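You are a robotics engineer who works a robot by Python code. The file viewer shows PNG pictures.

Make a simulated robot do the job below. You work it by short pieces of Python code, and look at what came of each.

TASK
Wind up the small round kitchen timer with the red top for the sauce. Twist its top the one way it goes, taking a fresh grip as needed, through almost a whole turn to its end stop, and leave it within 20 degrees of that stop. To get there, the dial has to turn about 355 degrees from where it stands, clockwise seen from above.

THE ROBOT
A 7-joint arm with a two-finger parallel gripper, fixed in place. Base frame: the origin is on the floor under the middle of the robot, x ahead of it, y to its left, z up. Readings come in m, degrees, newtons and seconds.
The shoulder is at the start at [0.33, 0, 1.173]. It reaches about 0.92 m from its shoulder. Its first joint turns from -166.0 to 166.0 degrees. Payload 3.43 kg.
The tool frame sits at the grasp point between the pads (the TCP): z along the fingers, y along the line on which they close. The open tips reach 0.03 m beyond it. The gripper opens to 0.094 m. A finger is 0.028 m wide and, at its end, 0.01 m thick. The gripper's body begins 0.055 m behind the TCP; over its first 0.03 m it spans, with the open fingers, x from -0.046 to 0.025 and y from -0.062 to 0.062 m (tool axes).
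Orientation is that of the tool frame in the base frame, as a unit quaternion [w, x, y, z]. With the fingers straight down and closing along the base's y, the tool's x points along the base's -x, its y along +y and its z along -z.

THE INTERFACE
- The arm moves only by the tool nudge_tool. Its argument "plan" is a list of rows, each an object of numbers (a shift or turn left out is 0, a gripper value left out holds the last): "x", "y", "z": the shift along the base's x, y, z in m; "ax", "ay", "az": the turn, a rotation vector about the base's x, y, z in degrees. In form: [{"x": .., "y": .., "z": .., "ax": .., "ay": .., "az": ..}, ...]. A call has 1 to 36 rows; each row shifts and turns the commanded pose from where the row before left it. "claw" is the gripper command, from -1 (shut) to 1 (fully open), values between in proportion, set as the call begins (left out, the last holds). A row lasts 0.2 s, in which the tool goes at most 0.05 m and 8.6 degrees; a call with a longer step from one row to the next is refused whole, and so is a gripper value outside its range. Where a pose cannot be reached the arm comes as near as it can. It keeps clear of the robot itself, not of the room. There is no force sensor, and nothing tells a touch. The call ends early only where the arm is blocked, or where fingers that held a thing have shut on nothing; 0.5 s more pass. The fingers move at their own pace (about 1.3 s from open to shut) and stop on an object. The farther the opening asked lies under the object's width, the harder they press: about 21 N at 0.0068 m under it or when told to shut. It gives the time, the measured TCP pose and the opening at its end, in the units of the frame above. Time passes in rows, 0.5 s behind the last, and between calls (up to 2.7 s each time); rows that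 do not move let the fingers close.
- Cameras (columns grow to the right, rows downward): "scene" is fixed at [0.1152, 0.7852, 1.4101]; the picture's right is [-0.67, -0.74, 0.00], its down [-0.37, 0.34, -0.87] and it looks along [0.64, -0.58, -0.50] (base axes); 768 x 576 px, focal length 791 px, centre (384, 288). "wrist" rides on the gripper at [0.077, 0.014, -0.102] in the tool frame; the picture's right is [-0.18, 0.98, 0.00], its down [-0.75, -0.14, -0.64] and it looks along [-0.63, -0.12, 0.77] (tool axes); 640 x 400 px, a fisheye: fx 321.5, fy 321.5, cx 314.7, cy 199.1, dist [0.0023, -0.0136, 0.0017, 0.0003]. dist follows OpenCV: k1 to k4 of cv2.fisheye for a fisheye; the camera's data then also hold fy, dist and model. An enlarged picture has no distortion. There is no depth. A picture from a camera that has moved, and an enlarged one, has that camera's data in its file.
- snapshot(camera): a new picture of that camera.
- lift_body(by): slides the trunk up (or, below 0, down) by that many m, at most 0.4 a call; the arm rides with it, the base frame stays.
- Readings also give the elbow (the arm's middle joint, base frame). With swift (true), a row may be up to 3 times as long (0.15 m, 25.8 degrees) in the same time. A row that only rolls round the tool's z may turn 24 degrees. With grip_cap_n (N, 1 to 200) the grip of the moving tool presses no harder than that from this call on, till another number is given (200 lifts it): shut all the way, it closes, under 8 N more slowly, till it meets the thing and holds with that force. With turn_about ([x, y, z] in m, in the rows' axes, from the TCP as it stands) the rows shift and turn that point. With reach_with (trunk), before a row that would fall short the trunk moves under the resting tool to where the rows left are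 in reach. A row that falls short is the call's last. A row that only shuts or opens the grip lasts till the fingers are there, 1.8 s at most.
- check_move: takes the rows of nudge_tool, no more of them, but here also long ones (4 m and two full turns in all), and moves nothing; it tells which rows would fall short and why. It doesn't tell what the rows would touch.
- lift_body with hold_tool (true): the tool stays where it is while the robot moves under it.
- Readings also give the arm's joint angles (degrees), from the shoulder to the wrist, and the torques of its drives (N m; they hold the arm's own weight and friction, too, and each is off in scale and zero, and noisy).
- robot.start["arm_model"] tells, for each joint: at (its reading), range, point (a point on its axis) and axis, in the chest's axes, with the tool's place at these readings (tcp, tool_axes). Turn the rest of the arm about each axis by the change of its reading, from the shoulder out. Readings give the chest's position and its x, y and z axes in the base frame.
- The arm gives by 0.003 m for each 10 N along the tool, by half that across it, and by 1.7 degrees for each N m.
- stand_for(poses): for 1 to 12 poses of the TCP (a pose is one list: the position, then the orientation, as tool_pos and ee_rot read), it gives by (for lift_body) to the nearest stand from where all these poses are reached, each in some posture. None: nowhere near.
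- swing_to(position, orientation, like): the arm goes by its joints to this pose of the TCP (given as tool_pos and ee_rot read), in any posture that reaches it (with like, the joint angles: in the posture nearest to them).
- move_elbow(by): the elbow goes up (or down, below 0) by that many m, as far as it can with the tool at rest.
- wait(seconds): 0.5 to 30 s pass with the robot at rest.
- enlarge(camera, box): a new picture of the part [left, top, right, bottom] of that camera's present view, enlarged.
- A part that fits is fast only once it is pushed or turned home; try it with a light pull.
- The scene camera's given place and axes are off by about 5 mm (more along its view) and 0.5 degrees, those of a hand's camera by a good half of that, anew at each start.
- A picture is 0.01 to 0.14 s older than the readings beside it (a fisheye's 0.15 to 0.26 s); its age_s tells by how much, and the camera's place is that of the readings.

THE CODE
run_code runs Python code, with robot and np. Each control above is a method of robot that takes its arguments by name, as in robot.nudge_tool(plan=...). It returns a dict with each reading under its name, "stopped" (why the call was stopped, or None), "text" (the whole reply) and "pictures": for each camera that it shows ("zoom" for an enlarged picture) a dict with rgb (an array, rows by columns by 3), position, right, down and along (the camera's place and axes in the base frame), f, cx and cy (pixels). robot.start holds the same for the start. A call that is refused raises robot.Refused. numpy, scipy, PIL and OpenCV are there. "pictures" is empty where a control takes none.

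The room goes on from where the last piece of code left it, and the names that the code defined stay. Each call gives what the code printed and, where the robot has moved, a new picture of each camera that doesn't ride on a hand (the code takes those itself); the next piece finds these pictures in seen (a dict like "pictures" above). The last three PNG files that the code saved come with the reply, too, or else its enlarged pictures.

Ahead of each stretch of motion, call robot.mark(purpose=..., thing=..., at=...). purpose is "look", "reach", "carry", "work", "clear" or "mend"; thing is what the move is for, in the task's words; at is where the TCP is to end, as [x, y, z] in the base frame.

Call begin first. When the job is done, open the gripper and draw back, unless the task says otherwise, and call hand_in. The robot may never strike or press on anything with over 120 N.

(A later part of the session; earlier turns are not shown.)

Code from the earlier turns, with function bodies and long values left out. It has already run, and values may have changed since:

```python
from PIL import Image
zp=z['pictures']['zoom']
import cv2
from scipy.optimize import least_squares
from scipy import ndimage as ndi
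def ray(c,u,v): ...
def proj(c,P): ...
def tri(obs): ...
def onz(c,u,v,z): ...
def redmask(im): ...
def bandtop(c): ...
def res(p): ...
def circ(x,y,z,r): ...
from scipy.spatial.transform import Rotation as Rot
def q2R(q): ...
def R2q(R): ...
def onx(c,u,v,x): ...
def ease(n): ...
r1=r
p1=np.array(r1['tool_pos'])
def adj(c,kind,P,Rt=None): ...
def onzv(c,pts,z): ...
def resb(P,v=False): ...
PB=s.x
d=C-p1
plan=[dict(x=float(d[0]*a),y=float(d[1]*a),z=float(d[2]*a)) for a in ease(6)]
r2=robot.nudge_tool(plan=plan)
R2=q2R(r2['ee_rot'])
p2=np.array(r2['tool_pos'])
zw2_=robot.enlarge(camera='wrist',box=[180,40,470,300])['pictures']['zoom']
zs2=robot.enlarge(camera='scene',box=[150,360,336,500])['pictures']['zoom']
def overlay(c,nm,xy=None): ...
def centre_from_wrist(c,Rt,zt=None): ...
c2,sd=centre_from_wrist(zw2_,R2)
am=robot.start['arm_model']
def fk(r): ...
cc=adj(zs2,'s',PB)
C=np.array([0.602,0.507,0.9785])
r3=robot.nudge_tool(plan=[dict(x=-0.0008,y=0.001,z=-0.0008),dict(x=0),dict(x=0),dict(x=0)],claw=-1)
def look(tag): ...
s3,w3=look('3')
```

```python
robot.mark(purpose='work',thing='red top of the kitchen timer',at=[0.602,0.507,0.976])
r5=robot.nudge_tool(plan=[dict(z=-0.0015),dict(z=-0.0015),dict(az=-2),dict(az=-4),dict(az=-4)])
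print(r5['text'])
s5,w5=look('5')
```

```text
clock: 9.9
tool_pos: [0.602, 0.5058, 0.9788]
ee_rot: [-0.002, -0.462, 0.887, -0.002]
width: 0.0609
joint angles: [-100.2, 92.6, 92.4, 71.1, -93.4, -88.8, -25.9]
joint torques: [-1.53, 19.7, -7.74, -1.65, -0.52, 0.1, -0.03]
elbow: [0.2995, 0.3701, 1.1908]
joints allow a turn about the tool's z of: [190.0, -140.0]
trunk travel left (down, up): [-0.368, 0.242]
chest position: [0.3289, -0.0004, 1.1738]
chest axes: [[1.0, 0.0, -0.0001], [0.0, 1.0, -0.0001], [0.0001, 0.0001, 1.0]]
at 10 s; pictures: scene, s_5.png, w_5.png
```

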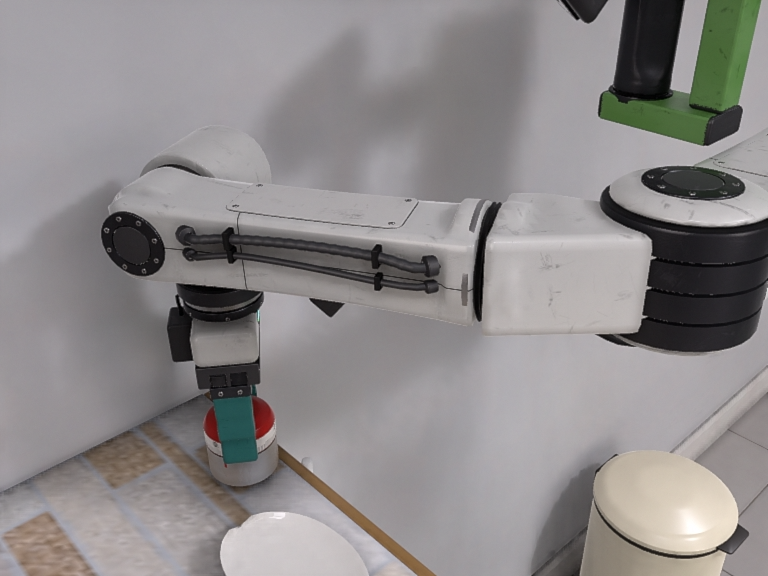

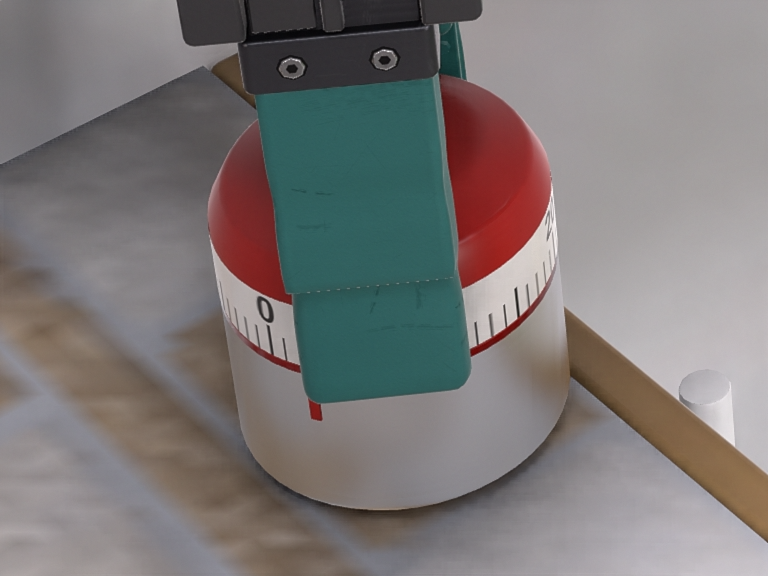

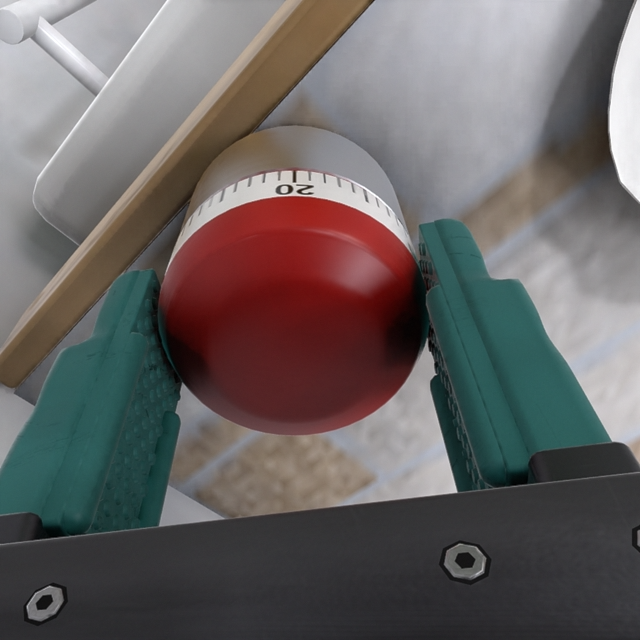

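```python
def index_angle(c,xy):
    cc=adj(c,'s',PB);m=redmask(c['rgb']);m=ndi.binary_opening(m,iterations=2)
    l,n=ndi.label(m);out=[]
    for i in range(1,n+1):
        vv,uu=np.nonzero(l==i)
        if 80<len(uu)<900 and vv.max()>370 and uu.max()-uu.min()<30:
            k=vv>vv.max()-8;u,v=uu[k].mean(),vv[k].mean()
            dd=ray(cc,u,v);o=cc['position'][:2]-xy;a=dd[:2]@dd[:2];b=o@dd[:2];D=b*b-a*(o@o-PB[15]**2)
            if D>0:
                X=cc['position']+dd*(-b-np.sqrt(D))/a;out.append((round(u,1),round(v,1),round(float(np.degrees(np.arctan2(X[1]-xy[1],X[0]-xy[0]))),1)))
    return out
print(index_angle(zp,PB[12:14]),index_angle(s5,PB[12:14]+[0,-0.001]))
robot.mark(purpose='work',thing='red top of the kitchen timer',at=[0.602,0.507,0.978])
r6=robot.nudge_tool(plan=[dict(z=-0.0015,az=-2)]+[dict(az=-a) for a in(6,8,8,8,8,5)])
print(r6['text'])
s6,w6=look('6');print(index_angle(s6,PB[12:14]+[0,-0.001]))
```

```text
[(np.float64(365.5), np.float64(419.3), 138.2)] [(np.float64(316.2), np.float64(415.8), 119.3)]
clock: 11.6
tool_pos: [0.6021, 0.5078, 0.978]
ee_rot: [0.001, -0.089, 0.996, 0.001]
width: 0.0609
joint angles: [-100.3, 93.2, 92.4, 71.4, -93.8, -88.6, 18.8]
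joint torques: [0.61, 17.49, -6.59, 0.12, -0.98, -0.28, -0.01]
elbow: [0.2994, 0.3681, 1.1889]
joints allow a turn about the tool's z of: [150.0, -190.0]
trunk travel left (down, up): [-0.368, 0.242]
chest position: [0.3297, -0.0008, 1.1691]
chest axes: [[1.0, 0.0001, 0.0], [-0.0001, 1.0, -0.0002], [0.0, 0.0002, 1.0]]
[(np.float64(309.4), np.float64(412.9), 116.8)]
at 12 s; pictures: scene, s_6.png, w_6.png
```

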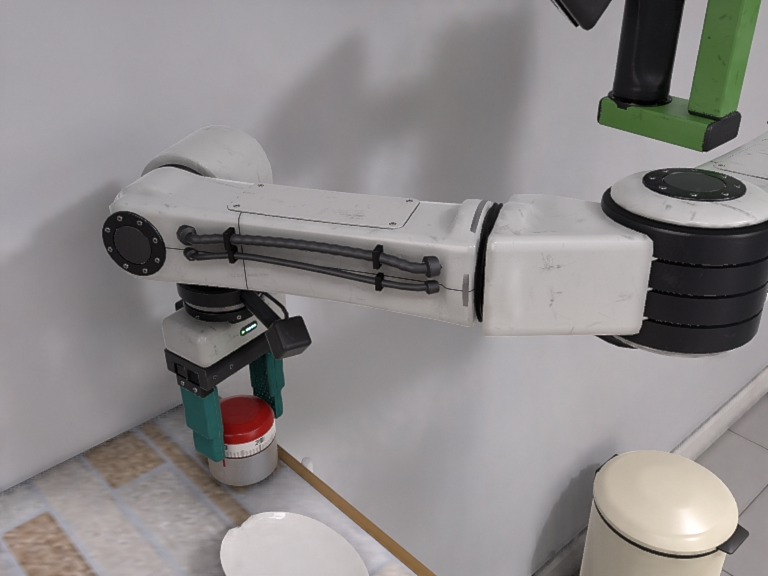

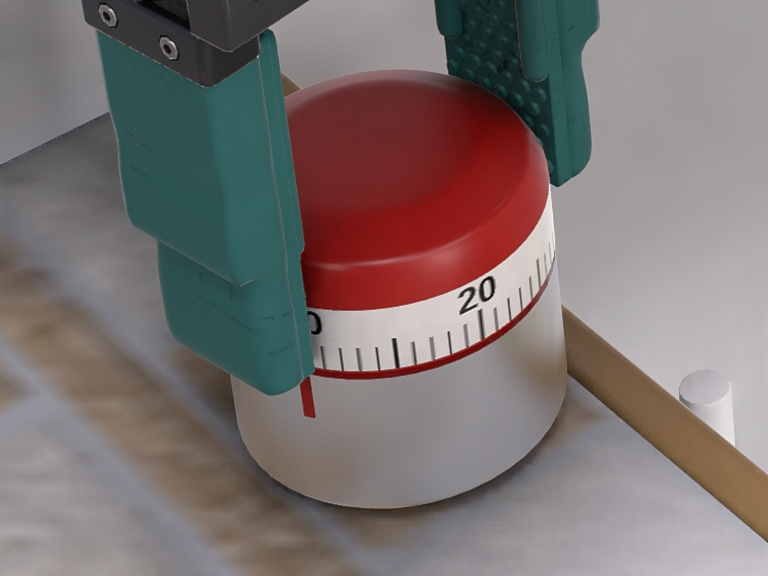

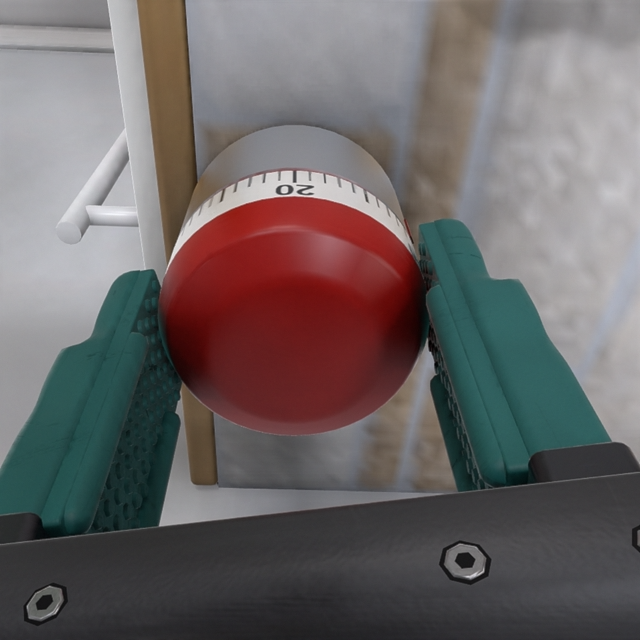

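```python
robot.mark(purpose='work',thing='red top of the kitchen timer',at=[0.602,0.507,0.978])
steps=[5]+[8.4]*11+[5.6]
r7=robot.nudge_tool(plan=[dict(z=-0.0015,az=-2)]+[dict(az=-a) for a in steps])
print(r7['text'])
s7,w7=look('7');print(index_angle(s7,PB[12:14]+[0,-0.001]))
```

```text
clock: 14.8
tool_pos: [0.6031, 0.5086, 0.9777]
ee_rot: [0.002, 0.737, 0.676, 0.001]
width: 0.0609
joint angles: [-100.2, 91.3, 90.9, 71.2, -91.7, -89.4, 123.9]
joint torques: [-1.73, 17.05, -5.51, -1.23, -0.25, -0.25, 0.0]
elbow: [0.2998, 0.3725, 1.1847]
joints allow a turn about the tool's z of: [40.0, -290.0]
trunk travel left (down, up): [-0.368, 0.242]
chest position: [0.3298, -0.0003, 1.1753]
chest axes: [[1.0, -0.0001, 0.0], [0.0001, 1.0, 0.0], [0.0, 0.0, 1.0]]
[(np.float64(306.6), np.float64(406.1), 116.0)]
at 15 s; pictures: scene, s_7.png, w_7.png
```

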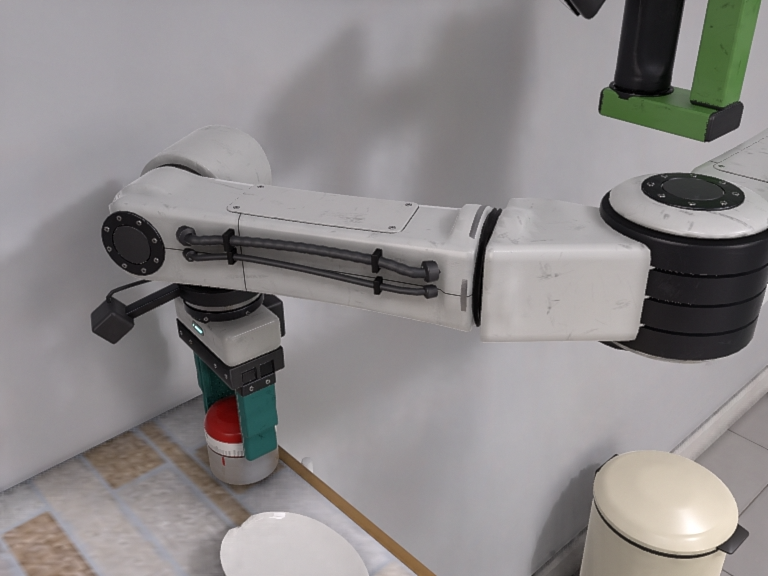

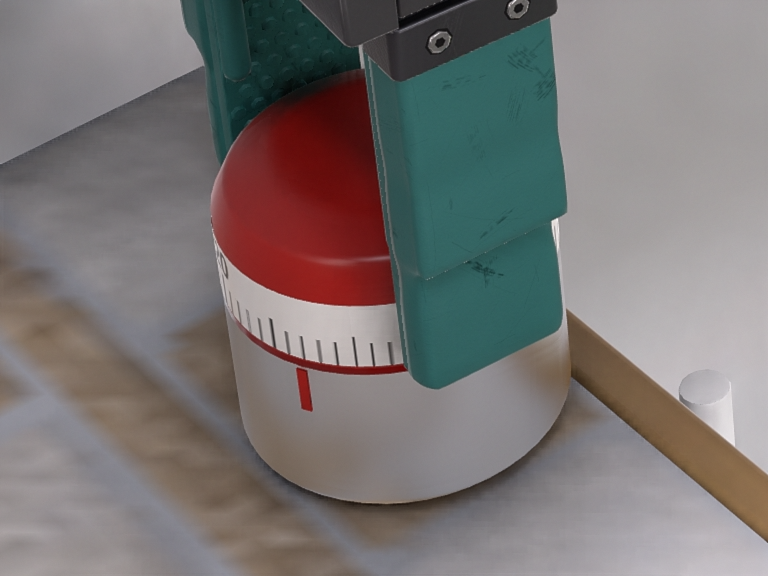

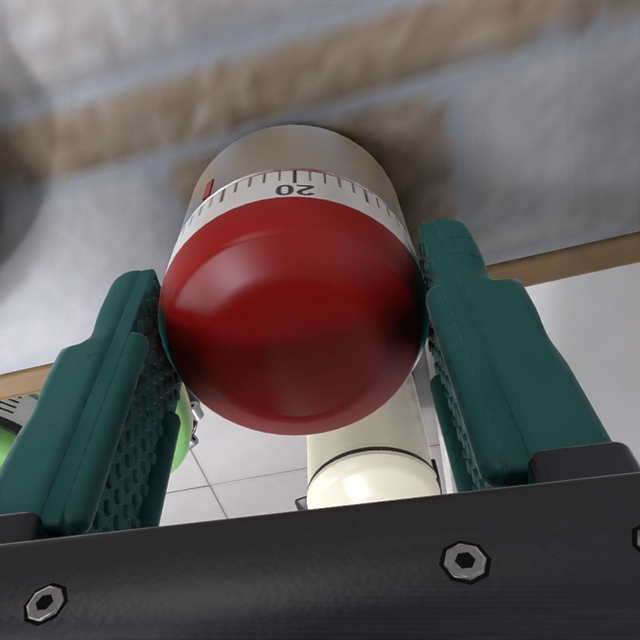

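```python
robot.mark(purpose='mend',thing='kitchen timer',at=[0.602,0.508,0.978])
r8=robot.nudge_tool(plan=[dict(z=0.005),dict(z=0.0035),dict(az=7.5,x=-0.0005),dict(az=8.5),dict(az=7.5),dict(z=-0.0018),dict(z=-0.0015)])
print(r8['text'])
s8,w8=look('8');print(index_angle(s8,PB[12:14]))
```

```text
clock: 16.5
tool_pos: [0.6021, 0.5073, 0.9789]
ee_rot: [0.001, 0.583, 0.812, 0.0]
width: 0.0609
joint angles: [-100.4, 92.5, 91.7, 71.3, -93.0, -89.1, 100.5]
joint torques: [0.1, 21.36, -9.1, -1.11, -0.96, 0.1, 0.05]
elbow: [0.3023, 0.3717, 1.1836]
joints allow a turn about the tool's z of: [70.0, -270.0]
trunk travel left (down, up): [-0.368, 0.242]
chest position: [0.3306, -0.0005, 1.1715]
chest axes: [[1.0, 0.0, -0.0002], [0.0, 1.0, -0.0002], [0.0002, 0.0002, 1.0]]
[(np.float64(375.0), np.float64(419.3), 141.3)]
at 17 s; pictures: scene, s_8.png, w_8.png
```

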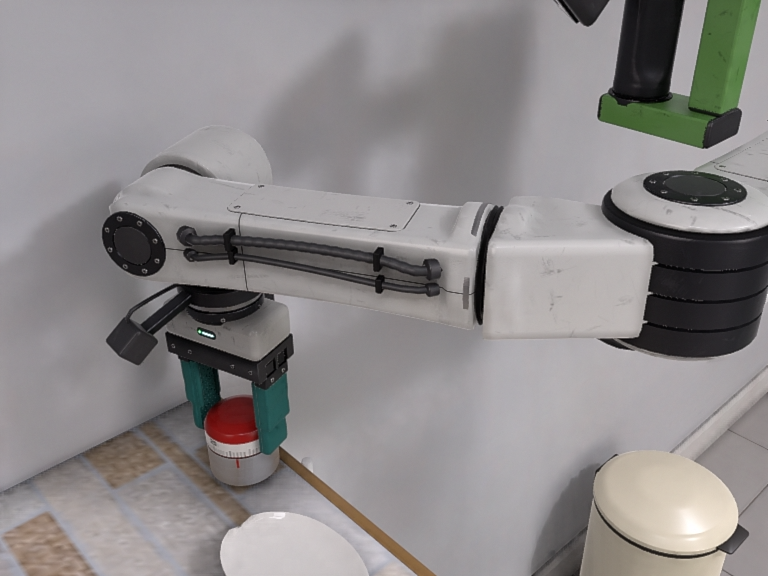

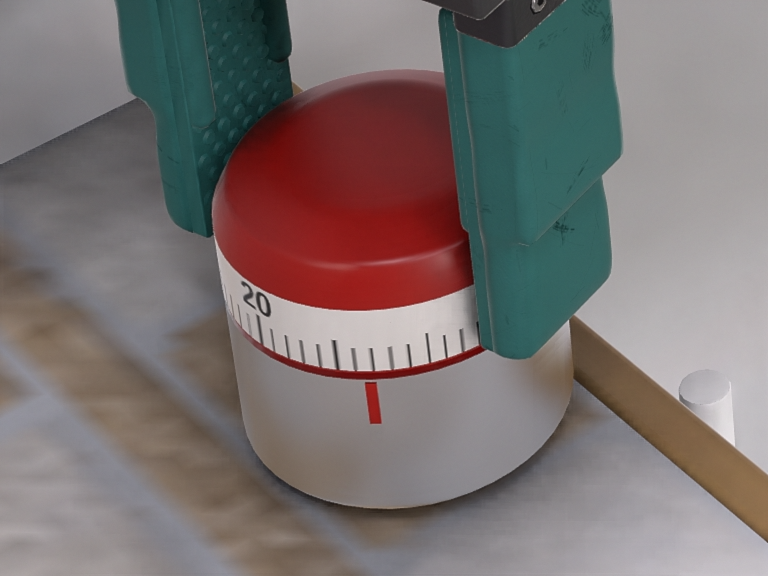

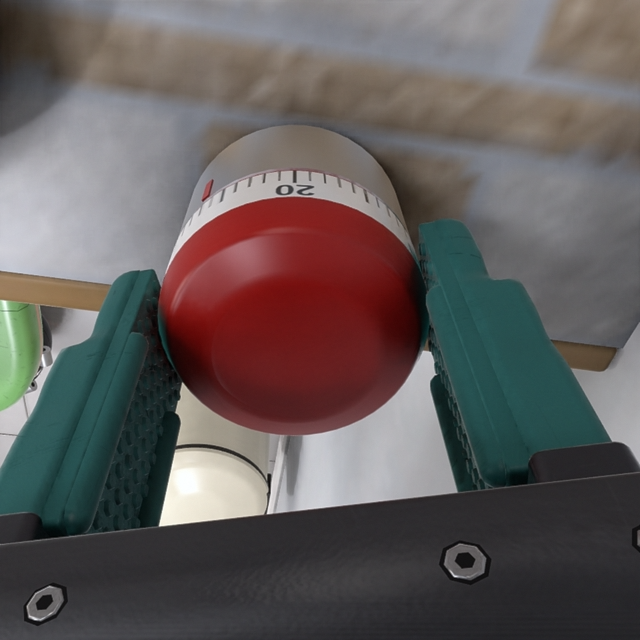

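```python
robot.mark(purpose='reach',thing='red top of the kitchen timer',at=[0.602,0.507,0.978])
steps=[8,16,20,20,20,20,20,20,16,8.5]
r9=robot.nudge_tool(plan=[dict(x=0)]+[dict(az=a) for a in steps],claw=0.8)
print(r9['text'])
s9,w9=look('9');print(index_angle(s9,PB[12:14]))
R9=q2R(r9['ee_rot']);c9,sd=centre_from_wrist(w9,R9);print(c9,sd,c9-np.array(r9['tool_pos'][:2]))
c3,sd=centre_from_wrist(w3,q2R(r3['ee_rot']));print(c3-np.array(r3['tool_pos'][:2]))
```

```text
clock: 19.9
tool_pos: [0.6005, 0.5068, 0.9776]
ee_rot: [0.001, 0.75, -0.662, 0.0]
width: 0.0847
joint angles: [-100.4, 93.3, 93.6, 71.7, -94.4, -87.6, -68.2]
joint torques: [-1.04, 21.28, -8.89, -1.15, -0.86, -0.05, -0.06]
elbow: [0.3016, 0.3732, 1.1937]
joints allow a turn about the tool's z of: [240.0, -100.0]
trunk travel left (down, up): [-0.368, 0.242]
chest position: [0.3298, 0.0008, 1.1749]
chest axes: [[1.0, 0.0, -0.0002], [0.0, 1.0, -0.0002], [0.0002, 0.0002, 1.0]]
[(np.float64(372.5), np.float64(420.3), 140.4)]
[0.59995417 0.50470212] 0.09761065103584286 [-0.00054583 -0.00209788]
[-0.00040578 -0.00086885]
at 20 s; pictures: scene, s_9.png, w_9.png
```

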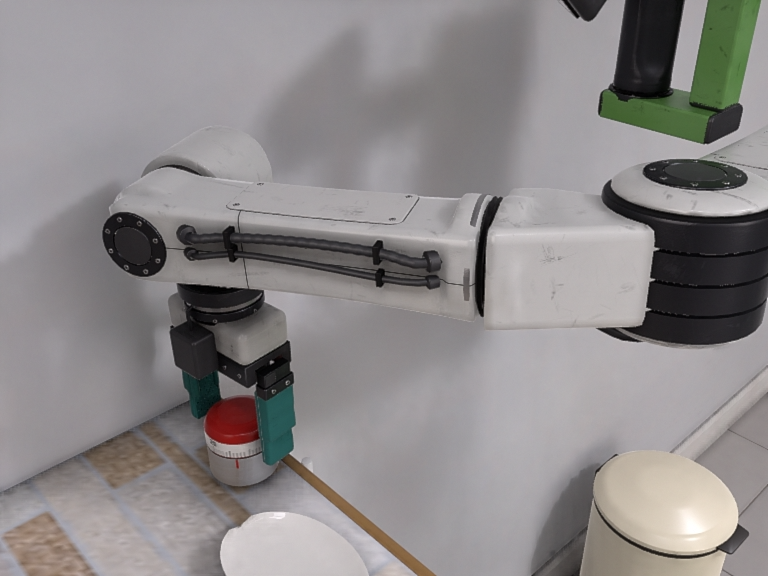

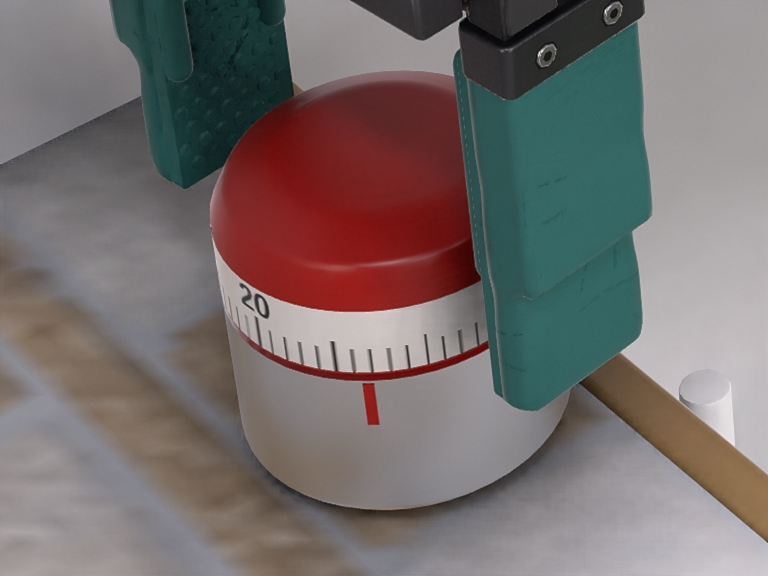

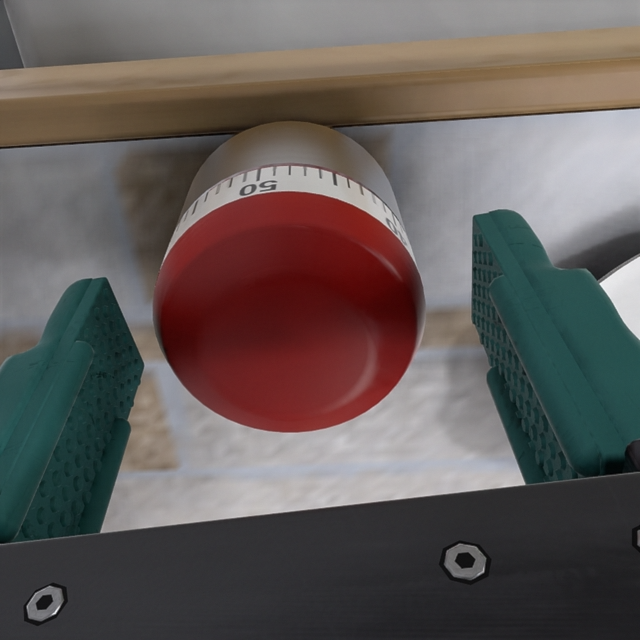

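```python
robot.mark(purpose='work',thing='red top of the kitchen timer',at=[0.601,0.506,0.978])
steps=[3,7]+[8.4]*18+[6,2.8]
plan=[dict(y=-0.001),dict(x=0),dict(x=0),dict(x=0)]
r10=robot.nudge_tool(plan=plan,claw=-1);print(r10['width'],r10['tool_pos'])
if 0.057<r10['width']<0.064:
    r11=robot.nudge_tool(plan=[dict(z=-0.003),dict(z=-0.003)]+[dict(az=-a) for a in steps])
    print(sum(steps),r11['text'])
    s11,w11=look('11');print(index_angle(s11,PB[12:14]))
```

```text
0.0607 [0.6007, 0.5064, 0.9776]
170.0 clock: 26.7
tool_pos: [0.6029, 0.5066, 0.9775]
ee_rot: [0.002, 0.592, 0.806, 0.002]
width: 0.0607
joint angles: [-100.4, 91.4, 90.8, 71.7, -91.7, -89.3, 101.4]
joint torques: [-0.67, 15.6, -4.56, -0.01, -0.42, -0.75, -0.01]
elbow: [0.299, 0.3714, 1.1859]
joints allow a turn about the tool's z of: [70.0, -270.0]
trunk travel left (down, up): [-0.368, 0.242]
chest position: [0.3296, 0.0007, 1.1752]
chest axes: [[1.0, 0.0, 0.0], [0.0, 1.0, -0.0001], [0.0, 0.0001, 1.0]]
[(np.float64(361.4), np.float64(411.3), 137.1)]
at 27 s; pictures: scene, s_11.png, w_11.png
```

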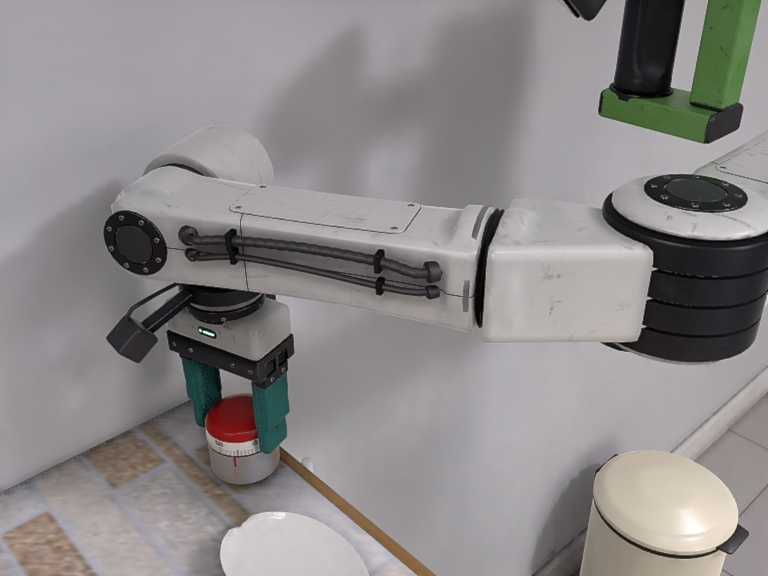

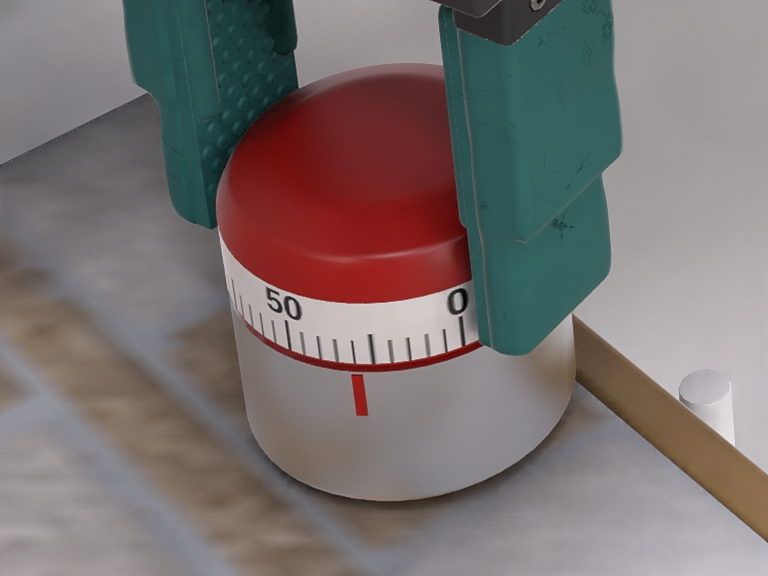

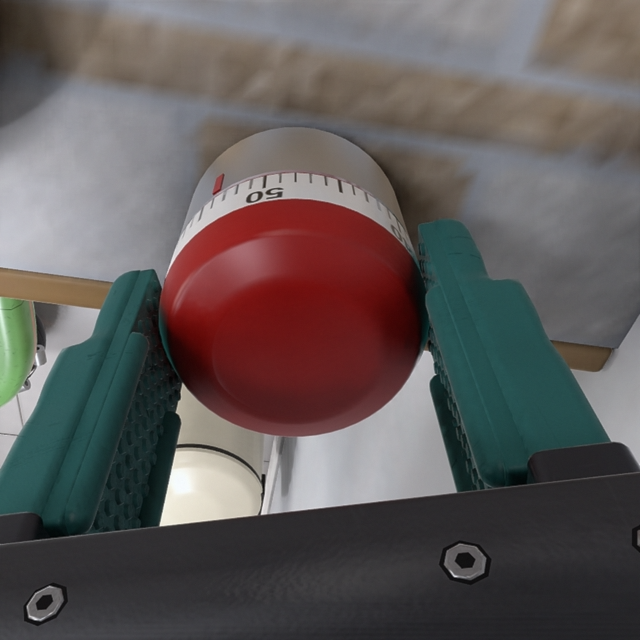

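```python
robot.mark(purpose='work',thing='red top of the kitchen timer',at=[0.602,0.507,0.978])
r12=robot.nudge_tool(plan=[dict(az=-a) for a in(4,8,8,5,3,1.5)])
print(r12['text'])
s12,w12=look('12');print(index_angle(s12,PB[12:14]))
```

```text
clock: 28.2
tool_pos: [0.6034, 0.5062, 0.9773]
ee_rot: [0.001, 0.779, 0.626, 0.002]
width: 0.0607
joint angles: [-100.3, 92.3, 91.0, 71.6, -92.5, -89.6, 131.1]
joint torques: [-1.1, 16.4, -4.67, -0.99, 0.27, -0.43, -0.03]
elbow: [0.3022, 0.3702, 1.1816]
joints allow a turn about the tool's z of: [40.0, -300.0]
trunk travel left (down, up): [-0.368, 0.242]
chest position: [0.3303, -0.0003, 1.1688]
chest axes: [[1.0, 0.0, 0.0], [0.0, 1.0, 0.0], [0.0, 0.0, 1.0]]
[(np.float64(361.4), np.float64(411.3), 137.1)]
at 28 s; pictures: scene, s_12.png, w_12.png
```

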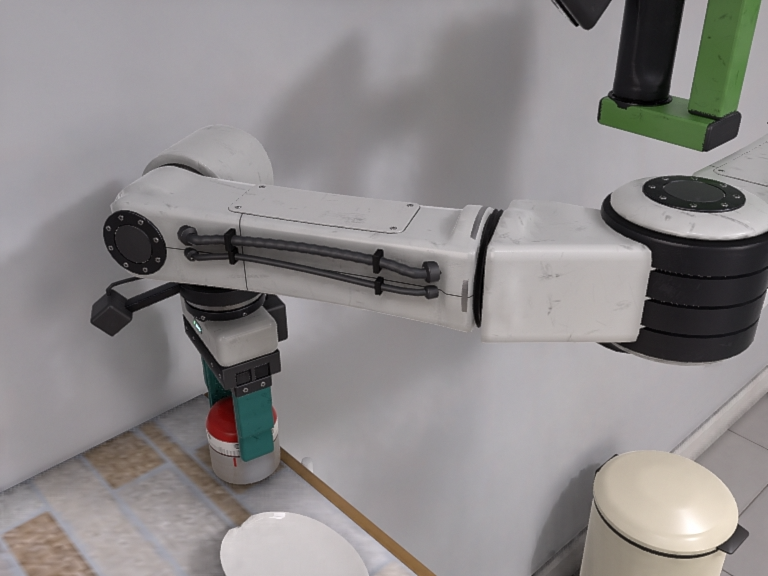

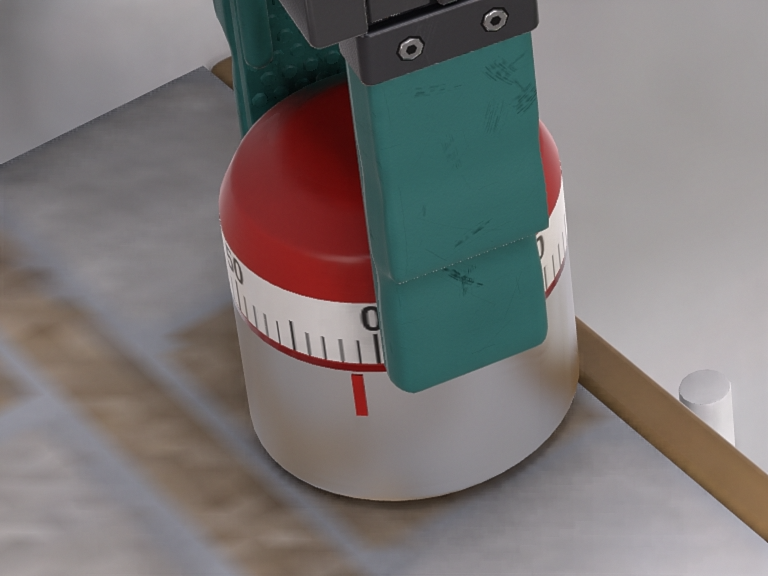

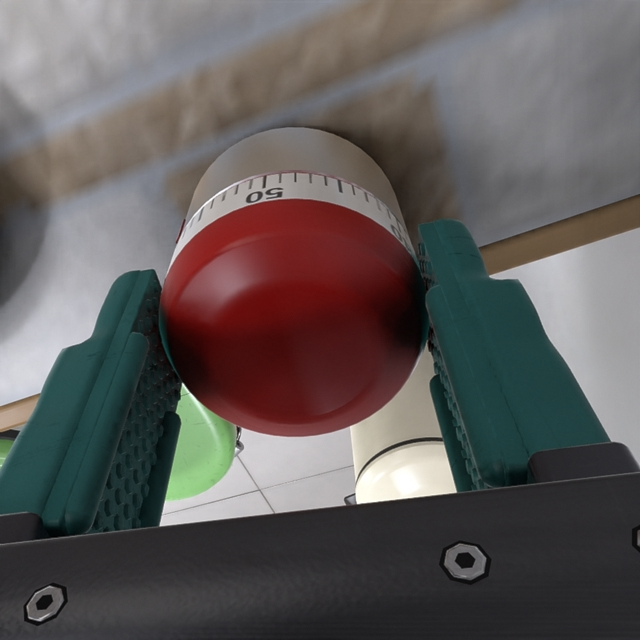

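```python
robot.mark(purpose='clear',thing='kitchen timer',at=[0.583,0.506,1.088])
ra=robot.nudge_tool(plan=[dict(z=0.005)])
e=ease(7)
plan=[dict(x=0),dict(x=0)]+[dict(z=float(0.11*a),x=float(-0.02*b)) for a,b in zip(e,[0,0,0,0.2,0.35,0.3,0.15])]
r13=robot.nudge_tool(plan=plan,claw=1)
print(r13['text'])
s13=robot.enlarge(camera='scene',box=[176,380,304,500])['pictures']['zoom'];Image.fromarray(s13['rgb']).save('s13.png')
print(index_angle(s13,PB[12:14]))
```

```text
clock: 32.2
tool_pos: [0.5806, 0.5069, 1.0859]
ee_rot: [0.0, 0.78, 0.625, 0.0]
width: 0.0939
joint angles: [-102.8, 100.5, 85.4, 71.1, -98.5, -97.5, 133.3]
joint torques: [-0.07, 20.28, -8.21, -1.97, -0.83, -0.02, -0.06]
elbow: [0.287, 0.3608, 1.2424]
joints allow a turn about the tool's z of: [30.0, -310.0]
trunk travel left (down, up): [-0.368, 0.242]
chest position: [0.3304, 0.0006, 1.1721]
chest axes: [[1.0, 0.0, -0.0001], [0.0, 1.0, -0.0002], [0.0001, 0.0002, 1.0]]
[(np.float64(363.6), np.float64(416.1), 137.6)]
at 32 s; pictures: scene, s13.png
```

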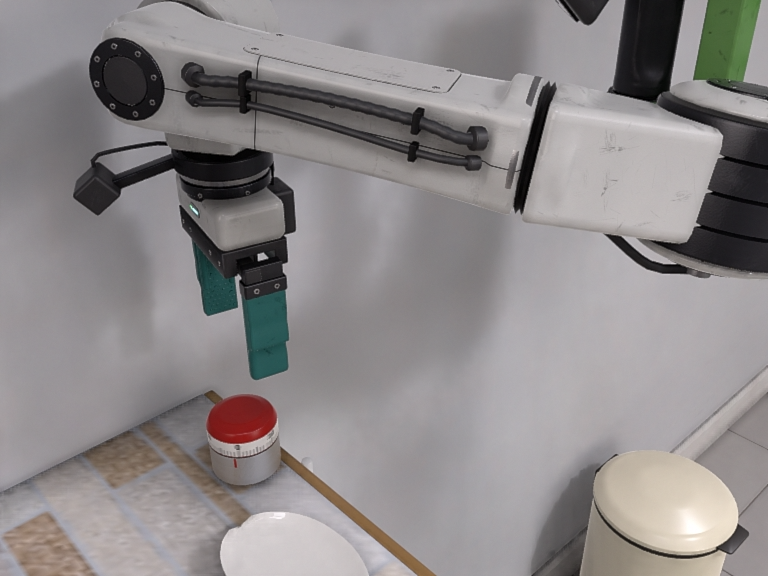

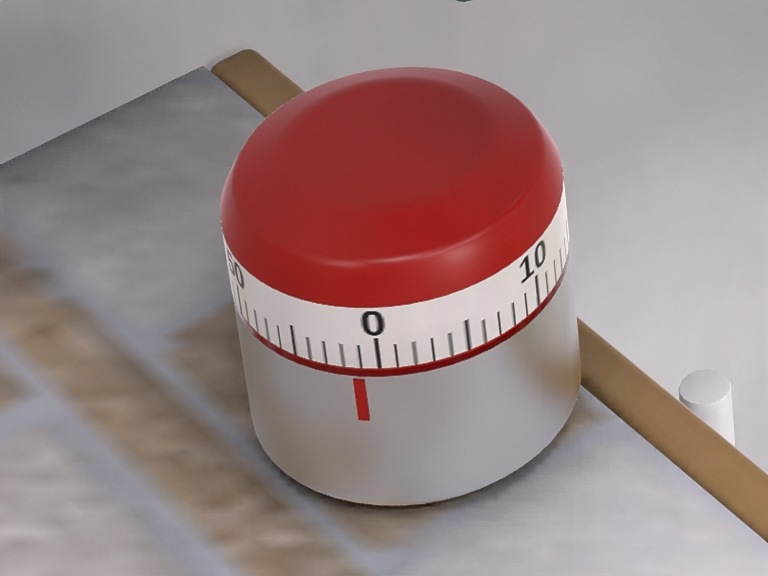

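Request:
hand_in()

```text
Handed in.
```

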